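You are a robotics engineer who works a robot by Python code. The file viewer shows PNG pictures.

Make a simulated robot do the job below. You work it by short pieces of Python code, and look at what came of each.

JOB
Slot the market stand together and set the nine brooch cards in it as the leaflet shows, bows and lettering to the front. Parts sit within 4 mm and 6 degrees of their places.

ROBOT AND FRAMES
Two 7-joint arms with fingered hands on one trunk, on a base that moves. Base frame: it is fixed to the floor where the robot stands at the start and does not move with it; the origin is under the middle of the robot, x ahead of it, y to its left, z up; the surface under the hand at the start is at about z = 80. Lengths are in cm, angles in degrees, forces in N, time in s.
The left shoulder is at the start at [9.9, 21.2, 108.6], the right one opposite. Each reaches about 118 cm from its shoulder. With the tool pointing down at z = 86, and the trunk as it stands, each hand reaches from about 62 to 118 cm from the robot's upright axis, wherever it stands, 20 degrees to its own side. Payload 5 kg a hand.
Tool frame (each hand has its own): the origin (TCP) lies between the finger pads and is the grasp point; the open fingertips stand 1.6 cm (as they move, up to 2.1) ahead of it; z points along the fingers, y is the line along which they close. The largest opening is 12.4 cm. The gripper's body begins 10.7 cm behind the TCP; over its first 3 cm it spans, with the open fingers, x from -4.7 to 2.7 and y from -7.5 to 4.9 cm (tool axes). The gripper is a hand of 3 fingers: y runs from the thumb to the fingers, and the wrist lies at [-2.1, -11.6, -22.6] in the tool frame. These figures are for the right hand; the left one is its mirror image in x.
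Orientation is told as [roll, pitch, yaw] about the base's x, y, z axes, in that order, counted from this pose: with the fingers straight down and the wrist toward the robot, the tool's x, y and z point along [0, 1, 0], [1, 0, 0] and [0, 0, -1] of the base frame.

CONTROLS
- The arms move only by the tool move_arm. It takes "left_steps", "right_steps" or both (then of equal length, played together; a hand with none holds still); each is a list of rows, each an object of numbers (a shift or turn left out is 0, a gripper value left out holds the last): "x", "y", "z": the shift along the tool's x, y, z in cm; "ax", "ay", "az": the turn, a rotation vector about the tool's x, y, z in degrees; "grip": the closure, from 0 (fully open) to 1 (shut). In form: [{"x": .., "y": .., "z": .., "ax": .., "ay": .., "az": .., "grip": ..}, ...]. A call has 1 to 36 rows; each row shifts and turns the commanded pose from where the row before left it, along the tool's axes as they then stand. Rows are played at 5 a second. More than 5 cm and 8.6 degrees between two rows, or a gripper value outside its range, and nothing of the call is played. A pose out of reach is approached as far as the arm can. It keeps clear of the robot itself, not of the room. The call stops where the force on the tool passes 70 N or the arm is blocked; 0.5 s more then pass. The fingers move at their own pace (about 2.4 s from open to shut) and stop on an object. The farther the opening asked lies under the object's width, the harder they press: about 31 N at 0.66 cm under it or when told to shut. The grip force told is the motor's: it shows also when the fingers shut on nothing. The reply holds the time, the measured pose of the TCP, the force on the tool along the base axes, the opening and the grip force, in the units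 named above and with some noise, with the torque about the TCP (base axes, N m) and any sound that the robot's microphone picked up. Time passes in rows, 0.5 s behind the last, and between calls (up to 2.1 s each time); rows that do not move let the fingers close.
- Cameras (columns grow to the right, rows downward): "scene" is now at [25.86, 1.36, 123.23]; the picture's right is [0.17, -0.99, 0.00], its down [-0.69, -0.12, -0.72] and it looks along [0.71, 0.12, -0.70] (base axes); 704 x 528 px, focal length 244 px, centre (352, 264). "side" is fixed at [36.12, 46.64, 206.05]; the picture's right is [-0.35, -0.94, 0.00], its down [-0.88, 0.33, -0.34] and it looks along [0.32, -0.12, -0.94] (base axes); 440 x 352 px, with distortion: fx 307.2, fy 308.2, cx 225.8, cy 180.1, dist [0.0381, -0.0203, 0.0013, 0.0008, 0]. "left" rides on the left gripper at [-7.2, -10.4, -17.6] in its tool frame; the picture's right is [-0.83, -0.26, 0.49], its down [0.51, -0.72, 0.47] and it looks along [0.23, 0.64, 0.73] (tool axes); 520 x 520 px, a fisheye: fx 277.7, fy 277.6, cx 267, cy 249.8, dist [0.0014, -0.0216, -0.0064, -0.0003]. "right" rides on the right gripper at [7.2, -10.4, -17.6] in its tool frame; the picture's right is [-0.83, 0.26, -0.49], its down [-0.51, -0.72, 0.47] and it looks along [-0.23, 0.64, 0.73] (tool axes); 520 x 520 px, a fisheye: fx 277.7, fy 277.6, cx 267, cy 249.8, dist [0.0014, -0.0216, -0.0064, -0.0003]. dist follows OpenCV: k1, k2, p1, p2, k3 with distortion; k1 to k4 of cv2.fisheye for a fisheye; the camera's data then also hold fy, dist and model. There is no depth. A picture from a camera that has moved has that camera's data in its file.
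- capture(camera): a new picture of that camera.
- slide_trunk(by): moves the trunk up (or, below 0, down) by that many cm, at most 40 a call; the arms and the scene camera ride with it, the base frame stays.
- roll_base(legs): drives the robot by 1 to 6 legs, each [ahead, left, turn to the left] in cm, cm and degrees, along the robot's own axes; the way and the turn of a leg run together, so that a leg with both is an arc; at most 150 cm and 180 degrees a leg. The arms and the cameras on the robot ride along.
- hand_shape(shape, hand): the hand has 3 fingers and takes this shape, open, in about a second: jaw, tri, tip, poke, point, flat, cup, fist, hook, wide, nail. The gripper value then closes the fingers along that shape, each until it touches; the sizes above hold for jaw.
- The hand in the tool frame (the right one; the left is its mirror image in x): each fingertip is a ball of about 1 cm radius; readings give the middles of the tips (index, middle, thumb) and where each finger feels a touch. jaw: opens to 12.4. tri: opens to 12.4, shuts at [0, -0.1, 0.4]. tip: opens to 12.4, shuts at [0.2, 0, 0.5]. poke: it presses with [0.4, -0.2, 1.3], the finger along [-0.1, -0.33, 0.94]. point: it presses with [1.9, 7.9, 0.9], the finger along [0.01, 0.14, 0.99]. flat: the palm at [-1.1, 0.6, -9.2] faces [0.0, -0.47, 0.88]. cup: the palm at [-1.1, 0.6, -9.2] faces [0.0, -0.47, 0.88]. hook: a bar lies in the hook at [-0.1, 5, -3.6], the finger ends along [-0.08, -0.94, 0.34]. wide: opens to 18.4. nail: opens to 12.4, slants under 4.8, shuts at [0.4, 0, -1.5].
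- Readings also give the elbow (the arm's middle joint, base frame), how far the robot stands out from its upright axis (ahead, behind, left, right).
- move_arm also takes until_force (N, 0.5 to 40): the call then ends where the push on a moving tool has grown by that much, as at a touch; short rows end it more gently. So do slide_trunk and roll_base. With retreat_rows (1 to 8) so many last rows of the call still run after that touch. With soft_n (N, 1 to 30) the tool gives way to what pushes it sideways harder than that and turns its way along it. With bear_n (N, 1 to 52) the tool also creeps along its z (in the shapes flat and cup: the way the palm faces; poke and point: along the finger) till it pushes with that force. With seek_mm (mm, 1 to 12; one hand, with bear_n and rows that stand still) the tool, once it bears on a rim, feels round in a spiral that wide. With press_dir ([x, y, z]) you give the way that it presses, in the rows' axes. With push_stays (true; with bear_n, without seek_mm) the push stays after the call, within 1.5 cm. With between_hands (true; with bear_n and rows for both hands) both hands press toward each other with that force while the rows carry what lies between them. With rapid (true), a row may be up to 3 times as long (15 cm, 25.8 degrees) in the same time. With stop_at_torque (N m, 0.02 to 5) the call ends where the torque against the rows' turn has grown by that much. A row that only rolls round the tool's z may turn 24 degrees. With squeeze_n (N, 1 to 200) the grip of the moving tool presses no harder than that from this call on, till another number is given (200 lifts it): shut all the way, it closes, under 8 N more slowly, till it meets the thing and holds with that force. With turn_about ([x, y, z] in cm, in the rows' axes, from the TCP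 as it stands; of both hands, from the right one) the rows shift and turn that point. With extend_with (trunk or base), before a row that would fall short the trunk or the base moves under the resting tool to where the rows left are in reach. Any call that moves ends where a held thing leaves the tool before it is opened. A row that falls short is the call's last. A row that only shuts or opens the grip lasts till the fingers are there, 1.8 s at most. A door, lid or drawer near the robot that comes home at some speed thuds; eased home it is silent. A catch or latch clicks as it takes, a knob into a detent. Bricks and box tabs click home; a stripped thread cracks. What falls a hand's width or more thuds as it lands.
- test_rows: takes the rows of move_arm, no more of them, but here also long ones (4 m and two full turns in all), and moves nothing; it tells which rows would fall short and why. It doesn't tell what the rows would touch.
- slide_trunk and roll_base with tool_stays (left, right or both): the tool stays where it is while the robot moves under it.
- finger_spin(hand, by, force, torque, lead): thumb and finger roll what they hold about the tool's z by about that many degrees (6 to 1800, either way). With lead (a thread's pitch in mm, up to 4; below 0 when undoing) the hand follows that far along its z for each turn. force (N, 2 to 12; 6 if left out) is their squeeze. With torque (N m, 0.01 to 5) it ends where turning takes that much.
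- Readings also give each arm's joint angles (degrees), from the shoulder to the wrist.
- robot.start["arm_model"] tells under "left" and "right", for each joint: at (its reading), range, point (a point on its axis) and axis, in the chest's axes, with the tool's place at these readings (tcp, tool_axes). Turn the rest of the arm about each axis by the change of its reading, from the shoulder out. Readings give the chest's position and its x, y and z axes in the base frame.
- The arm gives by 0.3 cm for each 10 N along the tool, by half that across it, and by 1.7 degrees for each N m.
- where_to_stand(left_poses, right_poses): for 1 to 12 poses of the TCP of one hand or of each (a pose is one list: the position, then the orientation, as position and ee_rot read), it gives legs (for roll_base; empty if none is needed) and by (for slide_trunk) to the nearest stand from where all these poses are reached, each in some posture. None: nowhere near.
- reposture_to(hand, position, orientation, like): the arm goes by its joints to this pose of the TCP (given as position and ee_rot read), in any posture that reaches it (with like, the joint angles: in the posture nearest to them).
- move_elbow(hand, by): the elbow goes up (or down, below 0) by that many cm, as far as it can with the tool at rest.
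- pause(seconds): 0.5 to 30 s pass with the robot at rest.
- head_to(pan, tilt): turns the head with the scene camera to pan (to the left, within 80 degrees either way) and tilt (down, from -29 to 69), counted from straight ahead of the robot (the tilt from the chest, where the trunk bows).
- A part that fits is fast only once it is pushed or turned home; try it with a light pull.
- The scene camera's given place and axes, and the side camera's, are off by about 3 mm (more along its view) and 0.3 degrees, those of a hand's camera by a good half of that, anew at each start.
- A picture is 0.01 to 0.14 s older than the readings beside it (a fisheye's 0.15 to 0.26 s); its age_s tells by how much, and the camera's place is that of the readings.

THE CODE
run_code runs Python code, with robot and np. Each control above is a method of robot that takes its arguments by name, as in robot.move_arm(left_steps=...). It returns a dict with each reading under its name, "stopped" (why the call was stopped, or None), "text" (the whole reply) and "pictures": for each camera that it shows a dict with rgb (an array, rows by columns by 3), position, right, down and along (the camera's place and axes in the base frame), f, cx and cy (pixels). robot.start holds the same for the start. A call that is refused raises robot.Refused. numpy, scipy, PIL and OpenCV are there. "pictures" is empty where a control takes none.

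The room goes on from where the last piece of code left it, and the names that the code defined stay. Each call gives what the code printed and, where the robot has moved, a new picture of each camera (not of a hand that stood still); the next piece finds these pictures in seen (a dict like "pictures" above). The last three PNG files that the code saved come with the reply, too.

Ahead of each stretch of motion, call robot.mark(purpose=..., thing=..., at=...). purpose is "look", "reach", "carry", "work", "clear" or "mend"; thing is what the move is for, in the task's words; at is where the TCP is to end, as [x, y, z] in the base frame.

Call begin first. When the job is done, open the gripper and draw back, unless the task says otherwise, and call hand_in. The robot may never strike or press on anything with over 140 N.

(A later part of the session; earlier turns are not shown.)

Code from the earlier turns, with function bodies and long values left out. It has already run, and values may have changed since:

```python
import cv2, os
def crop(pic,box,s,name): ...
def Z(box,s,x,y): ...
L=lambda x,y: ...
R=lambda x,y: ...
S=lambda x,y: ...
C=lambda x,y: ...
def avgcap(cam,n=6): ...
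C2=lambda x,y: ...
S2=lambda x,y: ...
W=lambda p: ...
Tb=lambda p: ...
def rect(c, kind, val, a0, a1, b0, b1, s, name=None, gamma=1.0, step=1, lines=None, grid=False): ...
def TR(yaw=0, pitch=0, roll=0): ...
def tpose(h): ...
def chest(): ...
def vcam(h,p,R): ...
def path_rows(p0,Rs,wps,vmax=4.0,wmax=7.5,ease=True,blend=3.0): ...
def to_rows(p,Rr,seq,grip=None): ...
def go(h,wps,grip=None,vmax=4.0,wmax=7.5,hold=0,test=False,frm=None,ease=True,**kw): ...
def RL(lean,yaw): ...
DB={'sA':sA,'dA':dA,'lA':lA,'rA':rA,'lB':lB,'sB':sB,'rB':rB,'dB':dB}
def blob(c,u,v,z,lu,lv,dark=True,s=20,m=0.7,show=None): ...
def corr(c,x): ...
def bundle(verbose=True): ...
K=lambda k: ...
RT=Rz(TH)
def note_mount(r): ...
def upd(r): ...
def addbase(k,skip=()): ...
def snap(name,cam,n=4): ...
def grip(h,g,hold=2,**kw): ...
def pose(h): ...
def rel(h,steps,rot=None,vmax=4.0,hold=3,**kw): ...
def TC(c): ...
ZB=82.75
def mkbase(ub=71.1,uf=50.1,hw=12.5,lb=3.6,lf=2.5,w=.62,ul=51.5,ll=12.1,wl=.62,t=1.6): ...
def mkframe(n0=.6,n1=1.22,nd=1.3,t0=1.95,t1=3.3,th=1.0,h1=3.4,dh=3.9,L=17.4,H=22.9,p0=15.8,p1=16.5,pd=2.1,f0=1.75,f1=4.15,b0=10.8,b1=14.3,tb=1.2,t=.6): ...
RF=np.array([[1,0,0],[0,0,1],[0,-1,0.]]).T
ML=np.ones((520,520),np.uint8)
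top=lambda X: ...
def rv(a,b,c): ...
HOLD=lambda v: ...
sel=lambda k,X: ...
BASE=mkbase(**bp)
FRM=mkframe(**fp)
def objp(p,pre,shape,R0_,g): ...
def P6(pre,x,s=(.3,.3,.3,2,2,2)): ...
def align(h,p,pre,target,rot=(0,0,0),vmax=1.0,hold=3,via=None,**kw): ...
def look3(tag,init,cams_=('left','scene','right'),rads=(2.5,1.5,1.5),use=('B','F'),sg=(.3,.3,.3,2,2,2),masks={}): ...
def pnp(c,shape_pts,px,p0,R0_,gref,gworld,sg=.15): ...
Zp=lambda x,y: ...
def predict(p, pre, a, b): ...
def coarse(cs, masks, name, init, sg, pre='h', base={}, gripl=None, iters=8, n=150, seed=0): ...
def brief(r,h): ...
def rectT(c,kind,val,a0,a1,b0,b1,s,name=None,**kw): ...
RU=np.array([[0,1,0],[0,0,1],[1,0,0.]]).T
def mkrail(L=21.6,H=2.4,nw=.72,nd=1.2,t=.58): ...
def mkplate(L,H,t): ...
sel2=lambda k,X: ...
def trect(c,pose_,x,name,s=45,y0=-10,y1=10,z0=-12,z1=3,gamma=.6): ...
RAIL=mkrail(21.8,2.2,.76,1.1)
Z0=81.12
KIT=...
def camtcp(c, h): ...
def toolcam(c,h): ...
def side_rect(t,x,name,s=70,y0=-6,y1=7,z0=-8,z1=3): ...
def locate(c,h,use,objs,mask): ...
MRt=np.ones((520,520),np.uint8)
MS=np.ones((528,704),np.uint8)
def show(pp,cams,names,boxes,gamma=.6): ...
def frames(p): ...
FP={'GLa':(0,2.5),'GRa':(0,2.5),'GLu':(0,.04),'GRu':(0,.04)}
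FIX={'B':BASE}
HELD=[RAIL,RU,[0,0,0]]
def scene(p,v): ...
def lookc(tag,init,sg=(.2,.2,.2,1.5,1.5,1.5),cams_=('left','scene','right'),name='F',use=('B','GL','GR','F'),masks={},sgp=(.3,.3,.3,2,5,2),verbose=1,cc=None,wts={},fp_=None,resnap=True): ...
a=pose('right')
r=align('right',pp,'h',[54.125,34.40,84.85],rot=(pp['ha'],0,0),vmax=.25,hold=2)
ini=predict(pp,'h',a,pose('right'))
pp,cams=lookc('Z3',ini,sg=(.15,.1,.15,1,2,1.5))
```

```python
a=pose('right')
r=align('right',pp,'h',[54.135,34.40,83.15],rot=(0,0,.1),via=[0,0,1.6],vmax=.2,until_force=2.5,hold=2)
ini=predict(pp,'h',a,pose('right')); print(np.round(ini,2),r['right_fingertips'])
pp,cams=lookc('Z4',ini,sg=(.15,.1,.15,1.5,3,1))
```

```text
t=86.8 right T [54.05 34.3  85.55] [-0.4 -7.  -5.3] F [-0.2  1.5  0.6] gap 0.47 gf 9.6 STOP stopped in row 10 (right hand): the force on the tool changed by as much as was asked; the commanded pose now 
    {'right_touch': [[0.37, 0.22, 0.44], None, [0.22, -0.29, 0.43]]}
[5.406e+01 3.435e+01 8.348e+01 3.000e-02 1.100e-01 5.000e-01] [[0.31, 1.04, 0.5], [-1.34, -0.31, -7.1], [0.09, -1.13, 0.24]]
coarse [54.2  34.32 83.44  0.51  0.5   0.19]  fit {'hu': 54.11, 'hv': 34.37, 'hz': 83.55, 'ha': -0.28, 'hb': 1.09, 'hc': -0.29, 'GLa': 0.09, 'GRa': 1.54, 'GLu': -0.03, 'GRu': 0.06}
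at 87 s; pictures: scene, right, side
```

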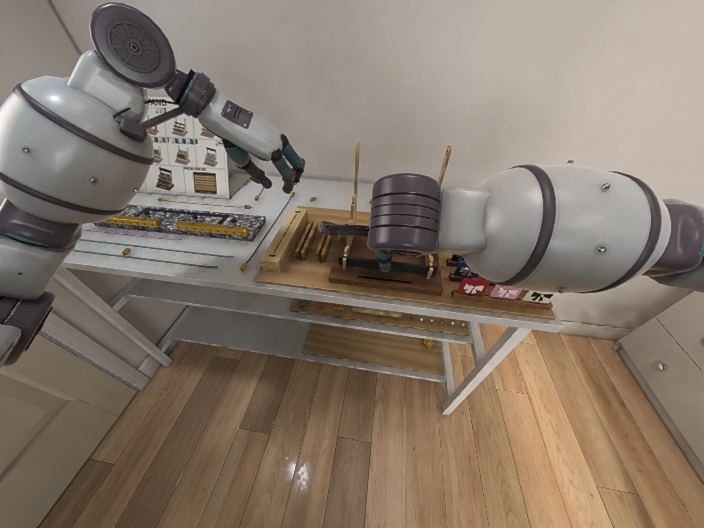

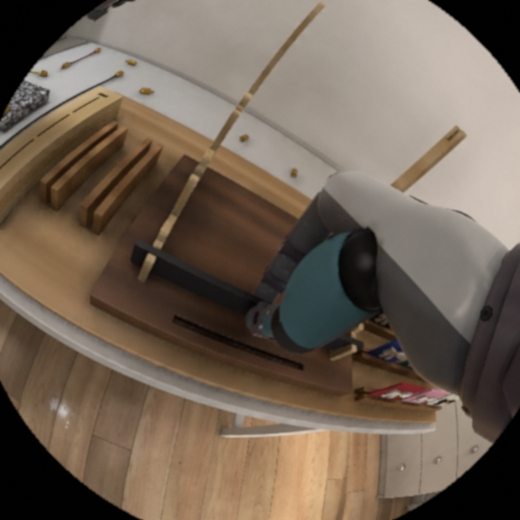

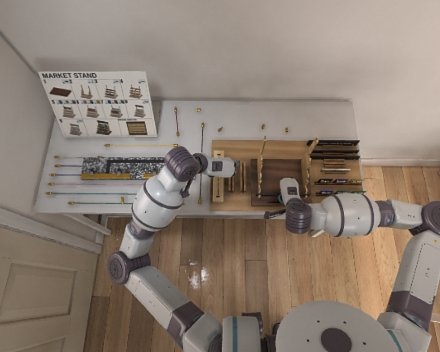

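```python
def leans(cs,masks,base):
    out={}
    for k in('GL','GR'):
        sc=[]; A=np.arange(-5,5.01,.25); G=[]
        for c in cs:
            g=cv2.GaussianBlur((255*(c['rgb']/255.)**.8).astype(np.float32),(0,0),.8); G.append((cv2.Sobel(g,cv2.CV_32F,1,0)/8,cv2.Sobel(g,cv2.CV_32F,0,1)/8))
        o=scene({**base,k+'a':0},''); I,J,F=o[k][0].idx(.4); V=wverts(o[k]); X=V[I]*(1-F)+V[J]*F
        vs=[vis(c,X,list(o.values()),m) for c,m in zip(cs,masks)]
        for a in A:
            V=wverts(frames({k+'a':a})[k]); s=0
            for c,v,(gx,gy) in zip(cs,vs,G):
                A_=V[I[v]];B=V[J[v]];X=A_*(1-F[v])+B*F[v]; uv=proj(c,X); t=proj(c,X+.01*(B-A_))-uv; t/=np.linalg.norm(t,axis=1)[:,None]+1e-9
                q=np.clip(np.round(uv).astype(int),0,[gx.shape[1]-1,gx.shape[0]-1])
                aa=np.linalg.norm(gx[q[:,1],q[:,0]]*-t[:,1:]+gy[q[:,1],q[:,0]]*t[:,:1],axis=1); b=np.linalg.norm(gx[q[:,1],q[:,0]]*t[:,:1]+gy[q[:,1],q[:,0]]*t[:,1:],axis=1)
                s+=np.sum(np.clip(aa-b,0,8))
            sc.append(s)
        out[k+'a']=A[np.argmax(sc)]
    return out
def lookc(tag,init,sg=(.2,.2,.2,1.5,1.5,1.5),cams_=('left','scene','right'),name='F',use=None,masks={},sgp=(.3,.3,.3,2,5,2),verbose=1,cc=None,wts={},resnap=True,xp={}):
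    views={}; use=use or (list(FIX)+['GL','GR']+(['F'] if init is not None else []))
    for cm in cams_:
        c=snap(cm[0]+tag,cm) if resnap else DB[cm[0]+tag]
        views[cm]=dict(c=TC(c),mask=masks.get(cm,MASK[cm]),use=[u for u in use if u not in(name,'GL','GR')],sel=sel2,rs=.7 if cm=='scene' else 1,w=wts.get(cm,.7 if cm=='scene' else 1))
    hp=P6('h',init) if init is not None else {}
    p1,cs=solve(views,{**hp,'GLa':(0,1)},scene,rads=(4,2.5),verbose=False)
    ln=leans([cs[k] for k in cams_],[views[k]['mask'] for k in cams_],p1)
    fp_={**FP,**{k:(v,1.) for k,v in ln.items()},**xp}
    for cm in cams_: views[cm]['use']=[u for u in use if u!=name]
    p1,cs=solve(views,{**hp,**fp_},scene,rads=(2.5,1.5),verbose=verbose>1 and init is None)
    if init is None:
        print('fit',{k:float(round(v,2)) for k,v in p1.items()}); return p1,cs
    hc=cc or list(cams_); base={k:p1[k] for k in fp_}
    ini=coarse([cs[k] for k in hc],[views[k]['mask'] for k in hc],name,init,sg,base=base)
    for cm in cams_: views[cm]['use']=list(use)
    p2,cs=solve(views,{**P6('h',ini,sgp),**fp_},scene,rads=(3,2,1.5),verbose=verbose>1)
    print('coarse',ini.round(2),' fit',{k:float(round(v,2)) for k,v in p2.items()})
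    return p2,cs
MASK={'left':ML,'right':MRt,'scene':MS}
robot.mark(purpose='clear',thing='rail',at=list(W([54.1,34.4,91])))
r=rel('right',[[0,.08,0]],hold=0)
r=grip('right',0.9,hold=0)
FIX['RA0']=(RAIL,np.array([54.125,34.39,83.57]),RU)
RP=RL(10,-6.5)
robot.mark(purpose='reach',thing='second rail',at=list(W([72.2,10.6,83.1])))
r=go('right',[([53.8,34.4,89],pose('right')[1]),([54.5,31,91],RP),([57,19,92],RP),([69,11.3,90],RP),([71.9,10.6,85.6],RP)],vmax=3.5,hold=3); print(r['right_fingertips'])
pp,cams=lookc('a',None,cams_=('left','scene'))
KIT.pop('R0')
rb=snap('ra','right'); c,(p,Rr)=locate(rb,'right',['B','GR','R1','R2','HD','SG'],{**scene(pp,''),**KIT},MRt); print(p.round(2),R2e(Rr).round(1))
```

```text
t=87.4 right T [54.11 34.34 85.46] [-0.4 -7.  -5.3] F [ 0.1 -0.4 -0.2] gap 0.5 gf 10.2
    {'right_touch': [[0.34, 0.26, 0.33], None, [0.07, -0.32, 0.35]]}
t=89.1 right T [54.15 34.37 85.4 ] [-0.4 -7.  -5.3] F [0.9 0.4 0.9] Fm [-0.07 -0.06  0.11] gap 1.4 gf 0.0
   tips [[0.26, 1.5, 0.45], [-1.27, -0.59, -6.21], [-0.05, -1.76, 0.26]] {}
t=92.5 right T [71.68 10.55 85.8 ] [  1.  -10.2  -6.7] F [-0.2 -0.5  0.3] Fm [ 0.18  0.15 -0.05] gap 1.48 gf 0.0
[[0.18, 1.63, 0.55], [-1.35, -0.39, -5.71], [-0.03, -1.61, 0.3]]
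fit {'GLa': 0.1, 'GRa': 0.02, 'GLu': 0.01, 'GRu': 0.05}
[71.56 10.48 85.9 ] [  1.  -10.3  -6.8]
at 93 s; pictures: scene, right, side
```

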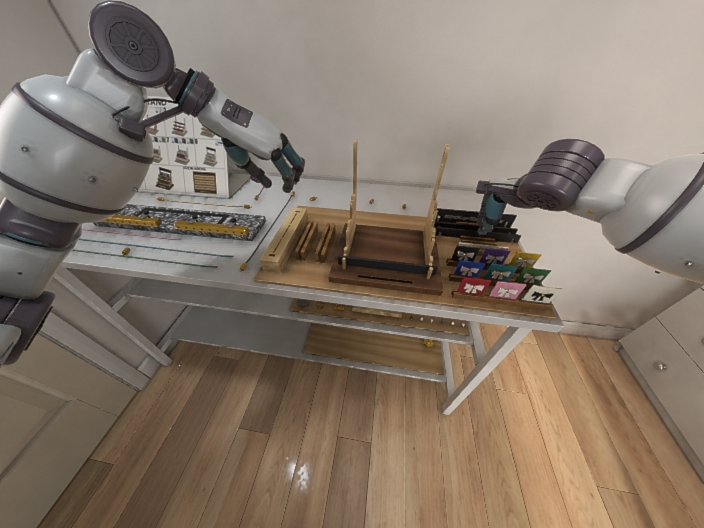

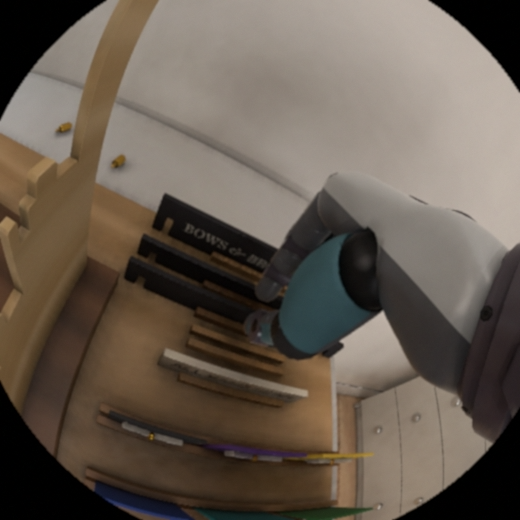

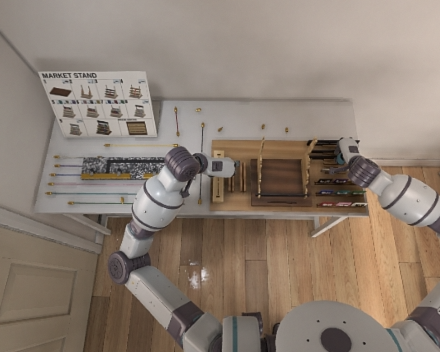

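```python
def moveto(h,cur,wps,**kw):
    # cur: TCP as located by the camera (table frame); wps in the table frame
    p,Rr=cur; return go(h,wps,frm=(W(p),RT@Rr),**kw)
RP=RL(7.5,-6.5)
r=moveto('right',(p,Rr),[([72.15,10.6,84.7],RP),([72.15,10.6,83.0],RP)],vmax=.45,hold=1,until_force=2.5)
print(r['right_fingertips'])
```

```text
t=94.9 right T [72.31 10.57 83.3 ] [ 0.8 -7.5 -6.7] F [-1.3  0.  -0.2] gap 1.23 gf 9.8 STOP stopped in row 10 (right hand): the force on the tool changed by as much as was asked; the commanded pose now 
    {'right_touch': [[0.35, 0.28, 0.21], None, [0.11, -0.39, 0.44]]}
[[0.37, 1.11, 0.41], [-1.36, -0.51, -6.18], [0.01, -1.21, 0.2]]
at 96 s; pictures: scene, right, side
```

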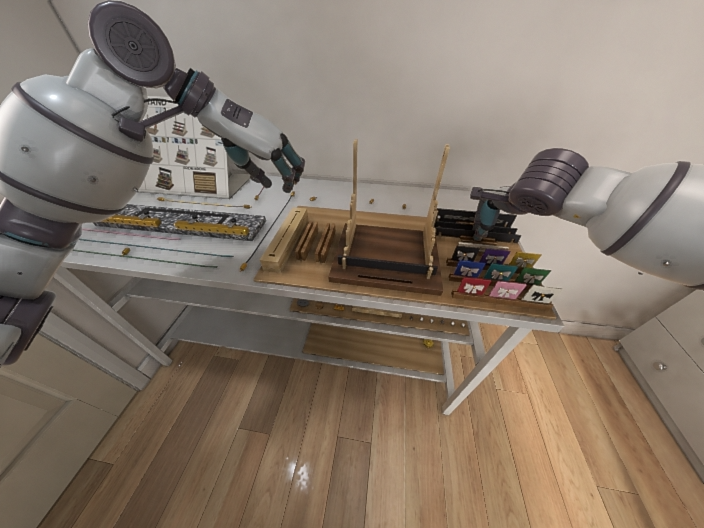

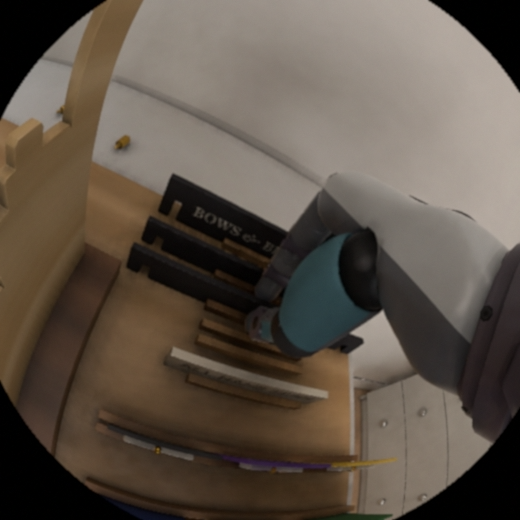

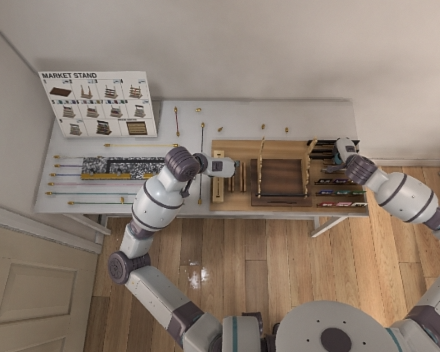

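```python
r=grip('right',1.0,hold=1,squeeze_n=10)
aG=pose('right'); RH=aG[1]
robot.mark(purpose='carry',thing='second rail',at=list(W([59.1,34.4,89.6])))
p=Tb(aG[0])
r=go('right',[(p+[0,0,1.2],RH)],vmax=.6,ease=False)
if r['right_finger_gap']>0.25 and r['right_grasp_force']>5:
    r=go('right',[(p+[0,0,4],RH),([68,10.8,93],RH),([60.8,12.3,94.6],RH),([59.3,18,94.5],RH),([59.2,32.5,94.2],RH),([59.2,34.25,92.7],RH)],vmax=3.0,hold=3); print(r['right_fingertips'])
    pp=dict(hu=72.19,hv=10.73,hz=Z0,ha=0,hb=0,hc=0); ini=predict(pp,'h',aG,pose('right')); print(np.round(ini,2))
    pp,cams=lookc('b',ini,sg=(.3,.15,.2,1.5,5,3))
```

```text
t=100.2 right T [72.31 10.56 83.33] [ 0.8 -7.5 -6.7] F [-1.5 -0.9  2. ] Fm [-0.61 -0.12  1.9 ] gap 0.11 gf 10.2
    {'right_touch': [[0.3, 0.22, 0.4], None, [0.11, -0.58, 0.69]]}
   tips [[0.43, 0.89, 0.49], [-1.32, -0.48, -6.55], [0.08, -1.22, 0.42]] {'right_touch': [[0.3, 0.22, 0.4], None, [0.11, -0.58, 0.69]]}
t=103.0 right T [72.37 10.53 84.36] [ 0.8 -7.6 -6.7] F [-0.1  0.4  0.8] gap 0.12 gf 10.2
    {'right_touch': [[0.24, 0.17, 0.41], None, [0.02, -0.42, 0.41]]}
at 103 s; pictures: scene, right, side
```

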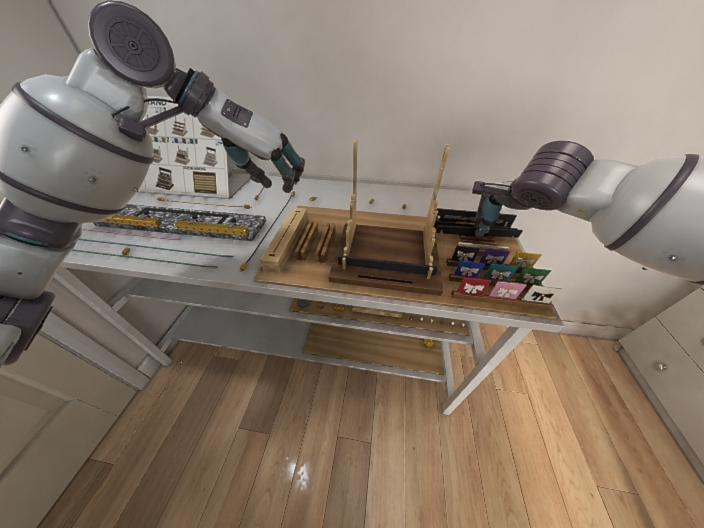

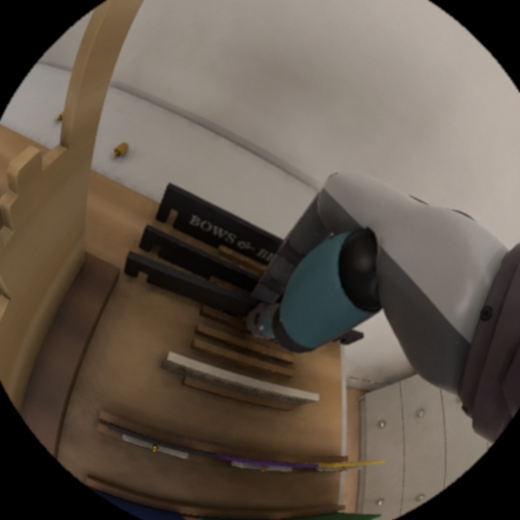

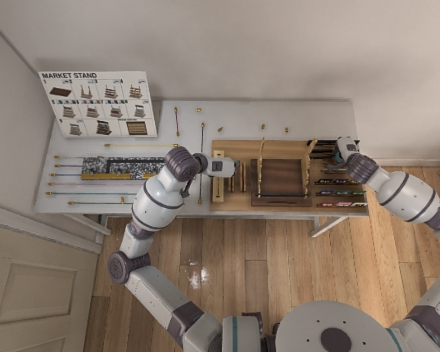

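```python
r=go('right',[(p+[0,0,4],RH),([68,10.8,93],RH),([60.8,12.3,94.6],RH),([59.3,18,94.5],RH),([59.2,32.5,94.2],RH),([59.2,34.2,92.8],RH)],vmax=3.0,hold=3); print(r['right_fingertips'])
pp=dict(hu=72.19,hv=10.73,hz=Z0,ha=0,hb=0,hc=0); ini=predict(pp,'h',aG,pose('right')); print(np.round(ini,2))
pp,cams=lookc('b',ini,sg=(.3,.15,.2,1.5,5,3))
show(pp,cams,['GL','F','GR'],{'right':((60,170,420,420),2.5),'left':((220,100,390,260),4)})
```

```text
t=106.9 right T [59.15 34.32 92.96] [ 0.9 -7.6 -6.7] F [-1.2 -0.  -0.2] Fm [-0.41  0.29 -0.01] gap 0.15 gf 10.4
    {'right_touch': [[0.18, 0.23, 0.52], None, [0.19, -0.41, 0.35]]}
[[0.43, 0.89, 0.49], [-1.29, -0.22, -7.08], [-0.04, -1.18, 0.26]]
[ 5.904e+01  3.449e+01  9.075e+01  4.000e-02 -1.000e-01  1.000e-02]
coarse [59.37 34.45 90.79  0.59 -2.44  3.57]  fit {'hu': 59.22, 'hv': 34.45, 'hz': 90.87, 'ha': 0.39, 'hb': -0.87, 'hc': 3.02, 'GLa': 0.18, 'GRa': 0.06, 'GLu': 0.01, 'GRu': 0.03}
at 107 s; pictures: scene, right, side, r.png, l.png
```

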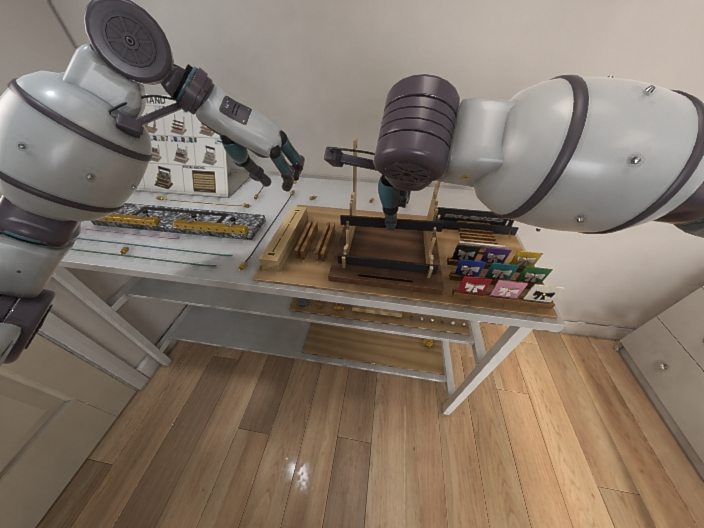

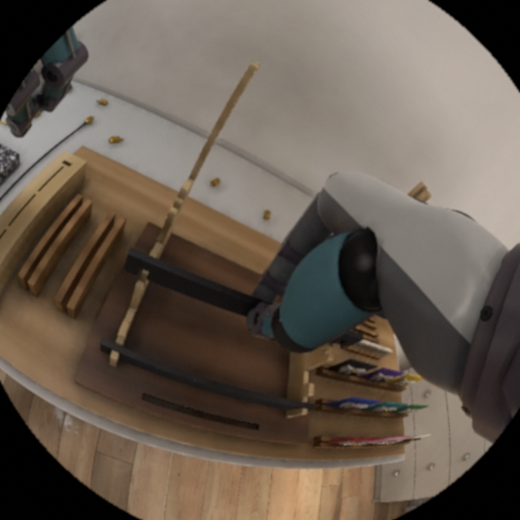

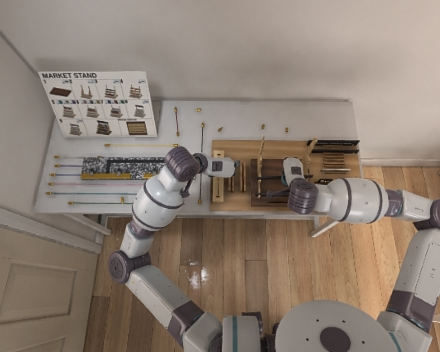

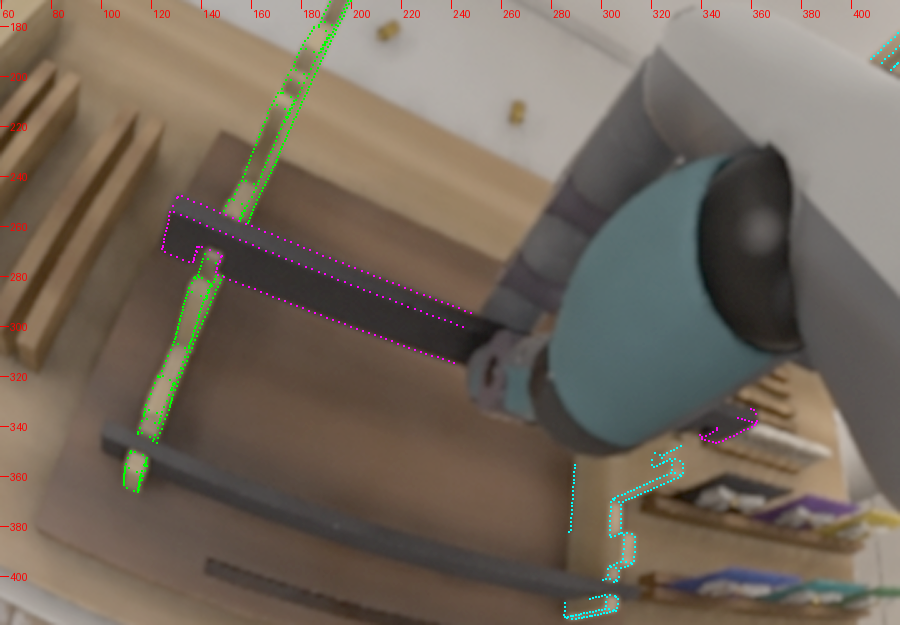

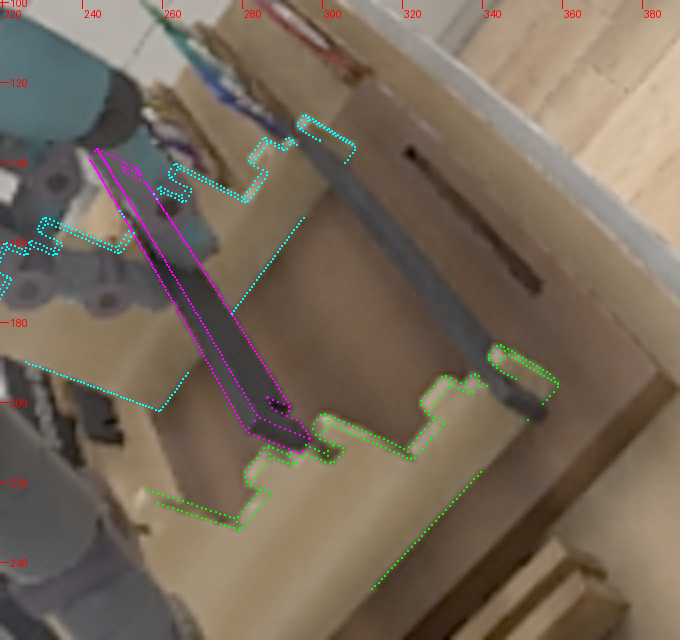

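```python
robot.mark(purpose='work',thing='second rail into the middle notches',at=list(W([59.1,34.3,89.6])))
a=pose('right')
r=align('right',pp,'h',[59.135,34.39,88.95],via=[0,0,1.2],vmax=.35,until_force=2.5,hold=3)
ini=predict(pp,'h',a,pose('right')); print(np.round(ini,2),r['right_fingertips'])
pp,cams=lookc('c',ini,sg=(.15,.1,.15,1.5,3,1.5))
```

```text
t=109.3 right T [59.12 34.21 90.95] [ 0.1 -6.8 -9.6] F [-0.4  0.5 -0.1] Fm [-0.01  0.01  0.08] gap 0.15 gf 9.6
    {'right_touch': [[0.22, 0.19, 0.51], None, [0.1, -0.43, 0.39]]}
[ 5.916e+01  3.430e+01  8.886e+01 -2.700e-01  8.000e-02  4.000e-02] [[0.43, 0.89, 0.49], [-1.29, -0.22, -7.08], [-0.04, -1.18, 0.26]]
coarse [59.19 34.43 88.91 -0.21  0.1   0.44]  fit {'hu': 59.13, 'hv': 34.41, 'hz': 88.97, 'ha': -0.33, 'hb': 0.3, 'hc': 0.1, 'GLa': 0.03, 'GRa': -0.1, 'GLu': 0.01, 'GRu': 0.02}
at 109 s; pictures: scene, right, side
```

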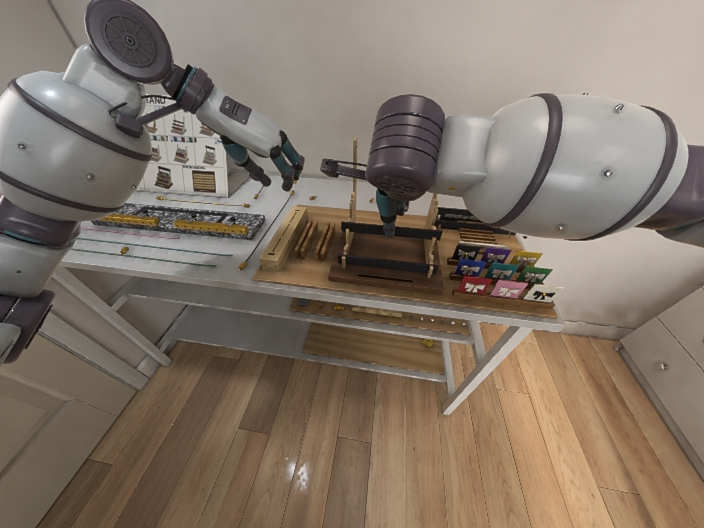

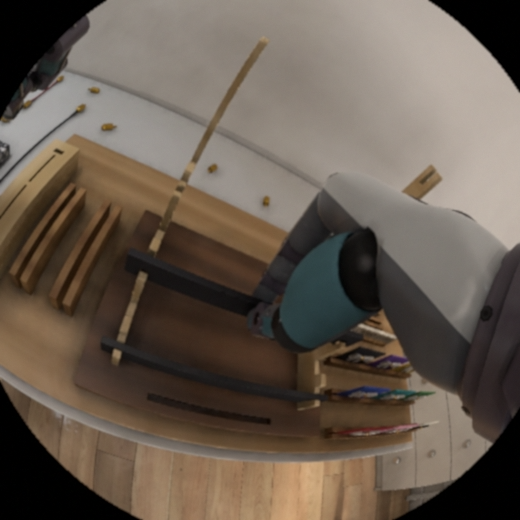

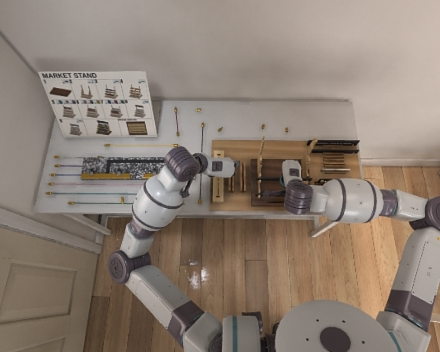

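```python
a=pose('right')
r=align('right',pp,'h',[59.135,34.41,87.15],via=[0,0,1.7],vmax=.25,until_force=2.5,hold=2)
ini=predict(pp,'h',a,pose('right')); print(np.round(ini,2),r['right_fingertips'])
pp,cams=lookc('d',ini,sg=(.15,.1,.15,1.5,3,1))
```

```text
t=111.5 right T [59.17 34.18 89.42] [  0.8  -7.1 -10.1] F [-0.  -0.2  0.6] gap 0.25 gf 10.0 STOP stopped in row 9 (right hand): the force on the tool changed by as much as was asked; the commanded pose now l
    {'right_touch': [[0.19, 0.25, 0.37], None, [0.21, -0.45, 0.44]]}
[59.19 34.41 87.44  0.31 -0.18 -0.31] [[0.43, 0.89, 0.49], [-1.29, -0.22, -7.08], [0.09, -1.19, 0.35]]
coarse [59.46 34.41 87.1   0.96  4.66  1.85]  fit {'hu': 59.09, 'hv': 34.4, 'hz': 87.5, 'ha': 0.05, 'hb': 1.29, 'hc': -0.06, 'GLa': 0.11, 'GRa': 0.03, 'GLu': 0.02, 'GRu': 0.02}
at 112 s; pictures: scene, right, side
```

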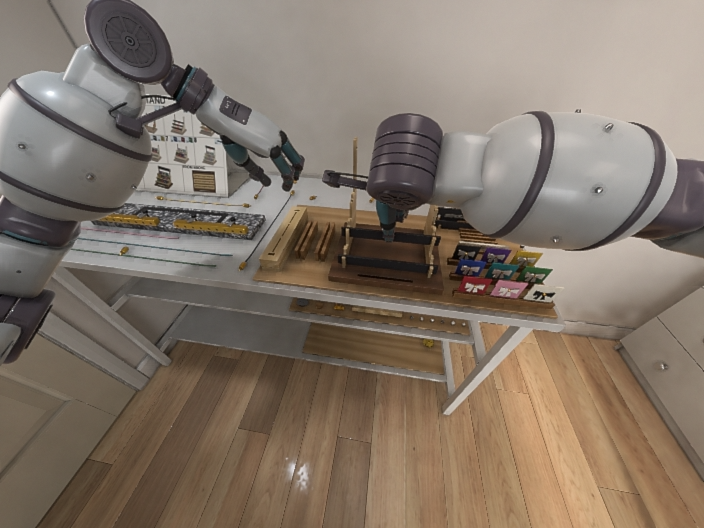

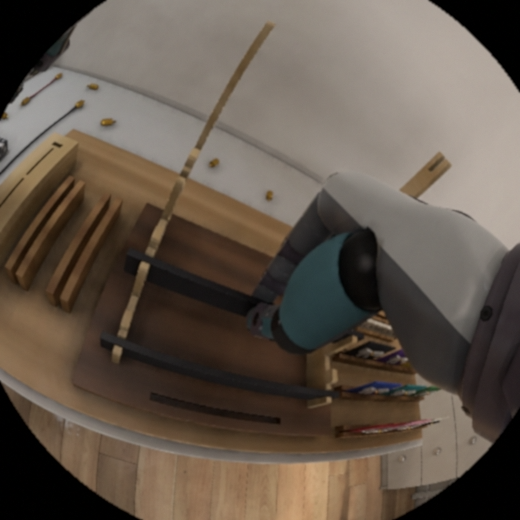

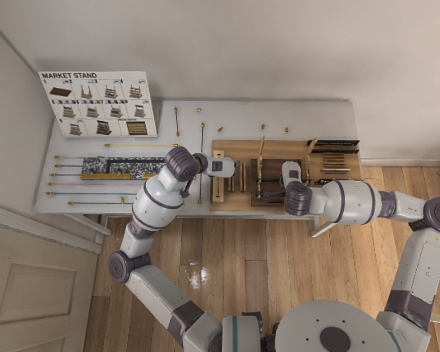

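```python
pR,RR=camtcp(cams['right'],'right'); t=dict(cams['left']); t['position']=(t['position']-pR)@RR
for k in('right','down','along'): t[k]=t[k]@RR
print(t['position'])
side_rect(t,1.25,'a.png',s=60,y0=-8,y1=8,z0=-12,z1=3)
```

```text
[ 32.75738521 -16.27452135 -24.4052775 ]
at 112 s; pictures: a.png
```

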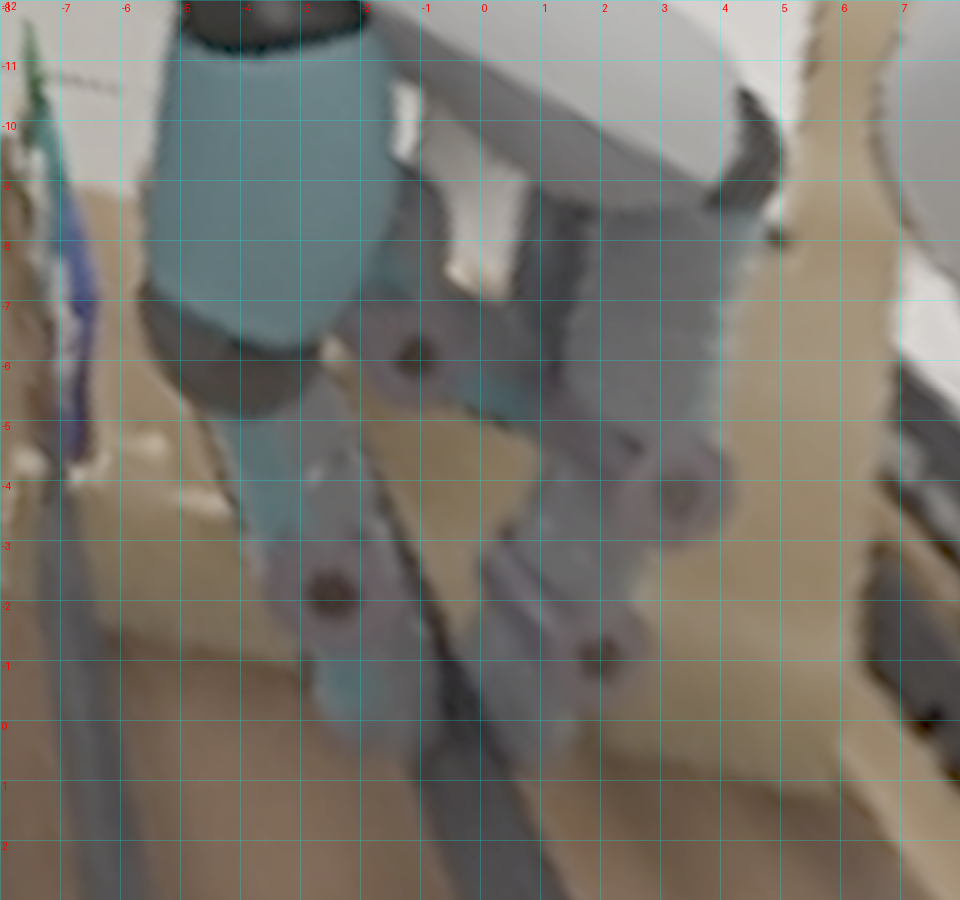

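```python
robot.mark(purpose='clear',thing='second rail',at=list(W([59,34.3,93])))
r=grip('right',0.9,hold=0)
FIX['RA1']=(RAIL,np.array([59.125,34.39,87.55]),RU); KIT.pop('R1')
RP=RL(8,-8)
robot.mark(purpose='reach',thing='third rail',at=list(W([75.1,10.6,83.2])))
r=go('right',[([58.7,34.2,93],pose('right')[1]),([58.7,31,94.5],RP),([59.5,19,94.5],RP),([71.5,11,91],RP),([74.7,10.6,86.2],RP)],vmax=3.5,hold=3); print(r['right_fingertips'])
rb=snap('re','right'); c,(p,Rr)=locate(rb,'right',['B','GR','R2','HD','SG'],{**scene({},''),**KIT},MRt); print(p.round(2),R2e(Rr).round(1))
r=moveto('right',(p,Rr),[([75.0,10.6,84.9],RP),([75.05,10.6,83.15],RP)],vmax=.45,hold=1,until_force=2.5)
print(r['right_fingertips'])
```

```text
t=113.0 right T [59.16 34.18 89.38] [  0.8  -7.1 -10.2] F [0.1 0.2 0. ] Fm [-0.1   0.25  0.13] gap 1.38 gf 0.0
   tips [[0.29, 1.56, 0.51], [-1.28, -0.5, -6.17], [-0.08, -1.69, 0.31]] {}
t=116.4 right T [74.61 10.72 86.28] [ 0.9 -7.9 -8. ] F [-0.5  0.4 -0.4] Fm [ 0.06  0.22 -0.36] gap 1.38 gf 0.0
[[0.29, 1.56, 0.51], [-1.32, -0.47, -5.7], [-0.08, -1.69, 0.31]]
[74.52 10.76 86.27] [ 0.9 -8.2 -8.1]
t=118.9 right T [75.43 10.55 83.31] [ 1.4 -7.8 -8.1] F [0.8 0.3 0.5] gap 1.18 gf 0.1
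    {'right_touch': [None, None, [0.13, -1.99, 1.23]]}
[[0.29, 1.56, 0.51], [-1.32, -0.47, -5.7], [0.03, -1.58, 0.39]]
at 119 s; pictures: scene, right, side
```

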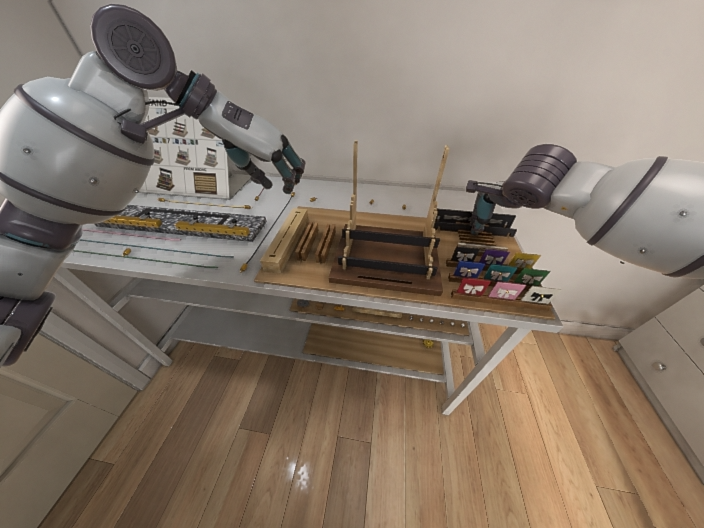

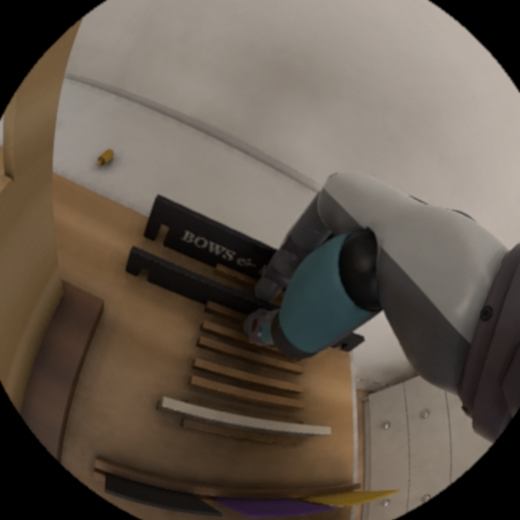

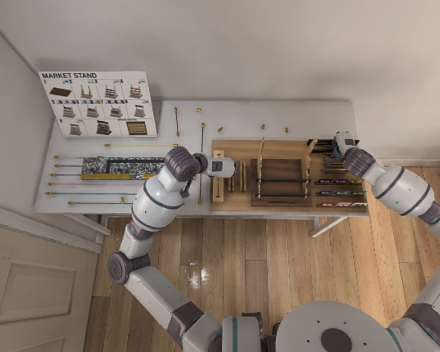

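```python
r=rel('right',[[-.12,0,.05]],hold=0)
r=grip('right',1.0,hold=1,squeeze_n=10)
aG=pose('right'); RH=aG[1]; p=Tb(aG[0])
robot.mark(purpose='carry',thing='third rail',at=list(W([64.1,34.4,93.6])))
tt=r.get('right_touch'); assert tt and tt[0] and tt[2] and tt[0][1]-tt[2][1]>.35
r=go('right',[(p+[0,0,1.2],RH)],vmax=.6,ease=False)
r=go('right',[(p+[-.3,0,4],RH),([71,10.8,95],RH),([65,12,98.6],RH),([64.1,18,98.5],RH),([64.1,32.5,98.2],RH),([64.2,34.2,96.8],RH)],vmax=3.0,hold=3); print(r['right_fingertips'])
pp=dict(hu=75.17,hv=10.73,hz=Z0,ha=0,hb=0,hc=0); ini=predict(pp,'h',aG,pose('right')); print(np.round(ini,2))
pp,cams=lookc('f',ini,sg=(.3,.15,.2,1.5,5,3))
show(pp,cams,['GL','F','GR'],{'right':((60,170,420,420),2.5),'left':((200,100,370,260),4)})
```

```text
t=119.9 right T [75.28 10.6  83.28] [ 1.4 -7.9 -8.1] F [2.3 1.  2. ] gap 1.21 gf 0.1
    {'right_touch': [None, None, [0.38, -2.21, 1.23]]}
t=121.5 right T [75.19 10.56 83.17] [ 1.4 -7.6 -8.1] F [-1.4  0.2  0.7] Fm [-0.19  0.14  0.93] gap 0.33 gf 9.7
    {'right_touch': [[0.21, 0.35, 0.34], None, [0.11, -0.27, 0.49]]}
   tips [[0.28, 1.02, 0.51], [-1.25, -0.44, -6.53], [0.02, -1.07, 0.32]] {'right_touch': [[0.21, 0.35, 0.34], None, [0.11, -0.27, 0.49]]}
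t=122.4 right T [75.1  10.64 84.19] [ 1.3 -7.7 -8.1] F [ 1.   0.1 -0.5] gap 0.32 gf 10.4
    {'right_touch': [[0.28, 0.29, 0.38], None, [0.07, -0.28, 0.39]]}
t=126.3 right T [64.11 33.87 97.08] [ 1.3 -7.4 -8.1] F [-0.5  1.1 -0.7] Fm [ 0.11  0.05 -0.11] gap 0.32 gf 9.6
    {'right_touch': [[0.25, 0.35, 0.44], None, [0.06, -0.3, 0.42]]}
[[0.28, 1.02, 0.51], [-1.17, -0.31, -7.2], [0.02, -1.07, 0.32]]
[ 6.407e+01  3.403e+01  9.503e+01 -2.000e-02  2.100e-01  1.000e-02]
coarse [64.16 34.04 94.9  -1.05 12.7   0.15]  fit {'hu': 64.13, 'hv': 34.01, 'hz': 94.97, 'ha': -0.47, 'hb': 17.01, 'hc': 0.78, 'GLa': 0.16, 'GRa': -0.03, 'GLu': 0.05, 'GRu': 0.03}
at 126 s; pictures: scene, right, side, r.png, l.png
```

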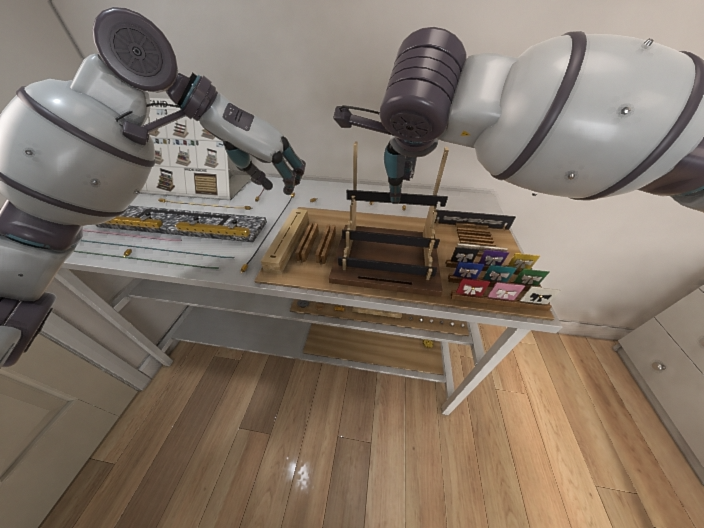

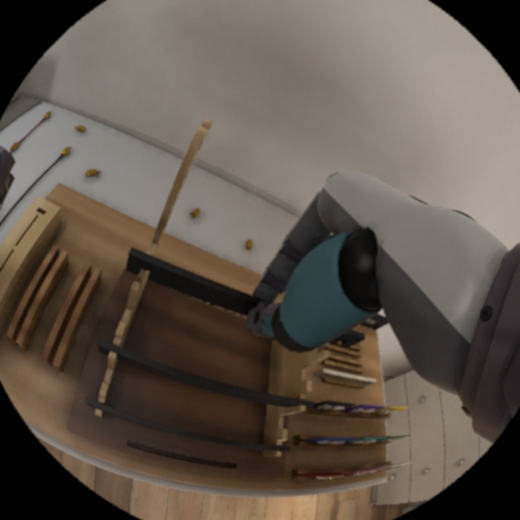

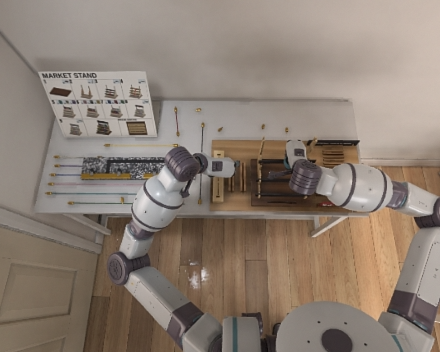

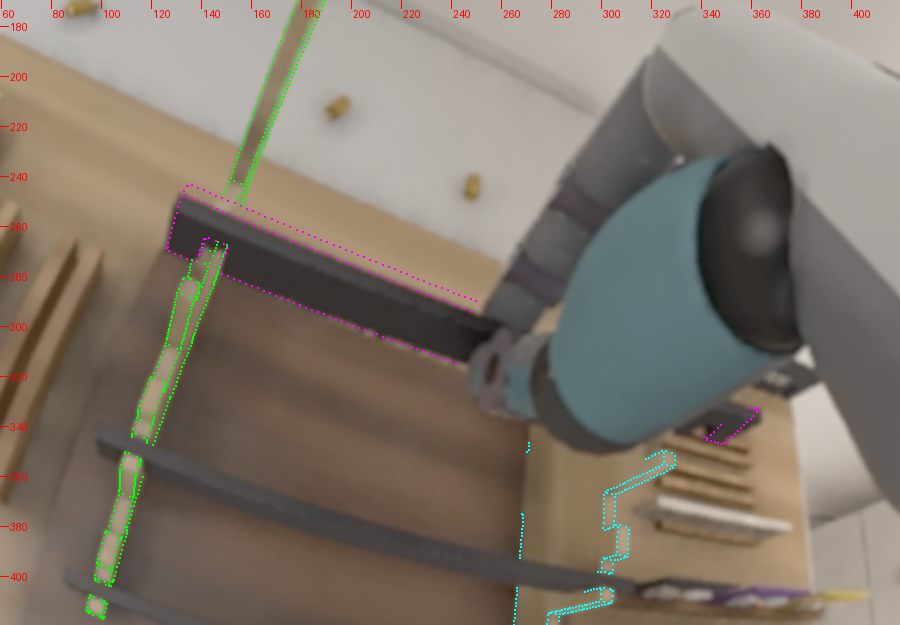

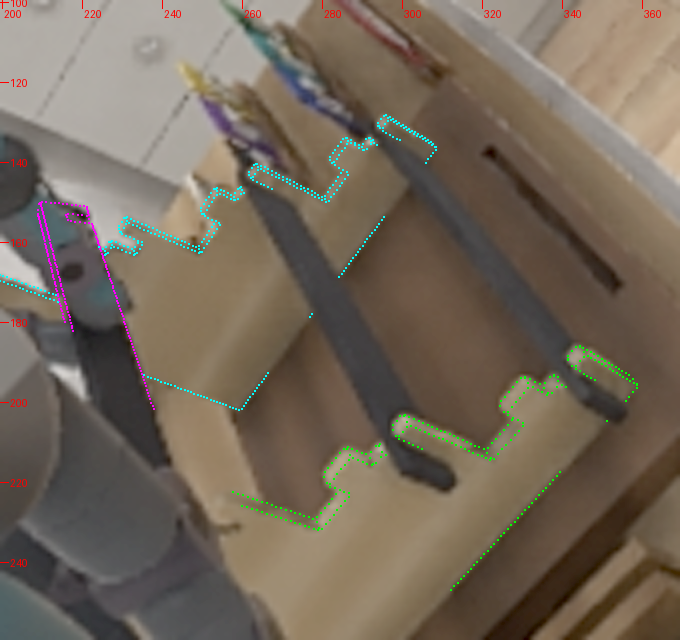

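```python
pp,cams=lookc('f',[64.17,34.02,95.05,0,0,.5],sg=(.1,.1,.1,.7,1,.7),sgp=(.3,.3,.3,2,2,2),resnap=False,verbose=2)
show(pp,cams,['GL','F','GR'],{'right':((100,210,400,380),4),'scene':((335,175,455,235),8)})
```

```text
hu=64.18(0.03) hv=34.02(0.02) hz=95.04(0.03) ha=0.04(0.21) hb=-0.71(0.42) hc=1.30(0.15) GLa=0.14(0.07) GRa=-0.03(0.08) GLu=0.05(0.01) GRu=0.03(0.01)
   left [-0.02 -0.02  0.12  0.18  0.08  0.05]
   scene [-0.09  0.11  0.08 -0.02  0.01 -0.06]
   right [-0.06  0.05  0.05 -0.09 -0.01  0.01]
   {'left:B': '361/0.13', 'left:RA0': '225/0.24', 'left:RA1': '194/0.13', 'left:GL': '199/0.25', 'left:GR': '341/0.40', 'left:F': '110/0.27', 'scene:B': '359/0.18', 'scene:RA0': '231/0.28', 'scene:RA1': '207/0.19', 'scene:GL': '333/0.20', 'scene:GR': '319/0.19', 'scene:F': '207/0.13', 'right:B': '315/0.23', 'right:RA0': '218/0.51', 'right:RA1': '196/0.13', 'right:GL': '359/0.34', 'right:GR': '199/0.36', 'right:F': '141/0.14'}
coarse [64.13 33.95 95.07 -0.7   2.    1.18]  fit {'hu': 64.18, 'hv': 34.02, 'hz': 95.04, 'ha': 0.04, 'hb': -0.71, 'hc': 1.3, 'GLa': 0.14, 'GRa': -0.03, 'GLu': 0.05, 'GRu': 0.03}
at 126 s; pictures: r.png, s.png
```

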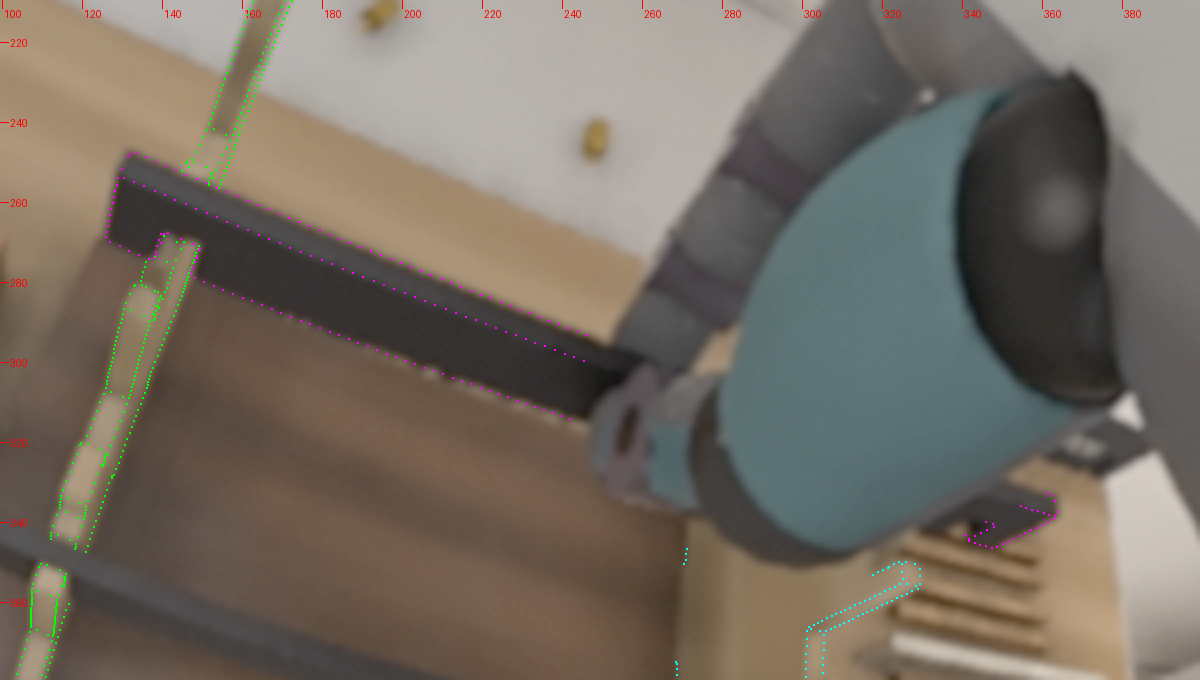

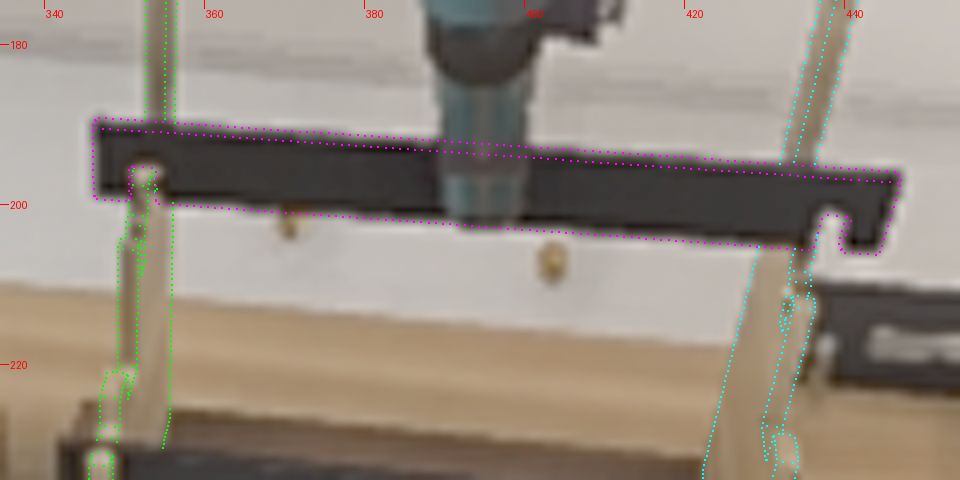

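```python
robot.mark(purpose='work',thing='third rail into the top notches',at=list(W([64.1,34.3,93.6])))
a=pose('right')
r=align('right',pp,'h',[64.15,34.39,92.95],via=[0,0,1.3],vmax=.35,until_force=2.5,hold=3)
ini=predict(pp,'h',a,pose('right')); print(np.round(ini,2),r['right_fingertips'])
pp,cams=lookc('g',ini,sg=(.1,.1,.1,1,1,1),sgp=(.3,.3,.3,2,2,2))
```

```text
t=128.7 right T [64.13 34.48 94.96] [ 1.2 -6.8 -9. ] F [ 0.3  0.3 -0.7] Fm [ 0.18  0.38 -0.47] gap 0.32 gf 9.9
    {'right_touch': [[0.09, 0.35, 0.37], None, [0.08, -0.33, 0.38]]}
[64.19 34.63 92.93  0.   -0.12  0.36] [[0.28, 1.02, 0.51], [-1.17, -0.31, -7.2], [0.02, -1.07, 0.32]]
coarse [64.16 34.56 92.88  0.55  0.99  0.44]  fit {'hu': 64.22, 'hv': 34.56, 'hz': 92.93, 'ha': -0.47, 'hb': 0.25, 'hc': 0.16, 'GLa': -0.57, 'GRa': -0.77, 'GLu': 0.05, 'GRu': -0.01}
at 129 s; pictures: scene, right, side
```

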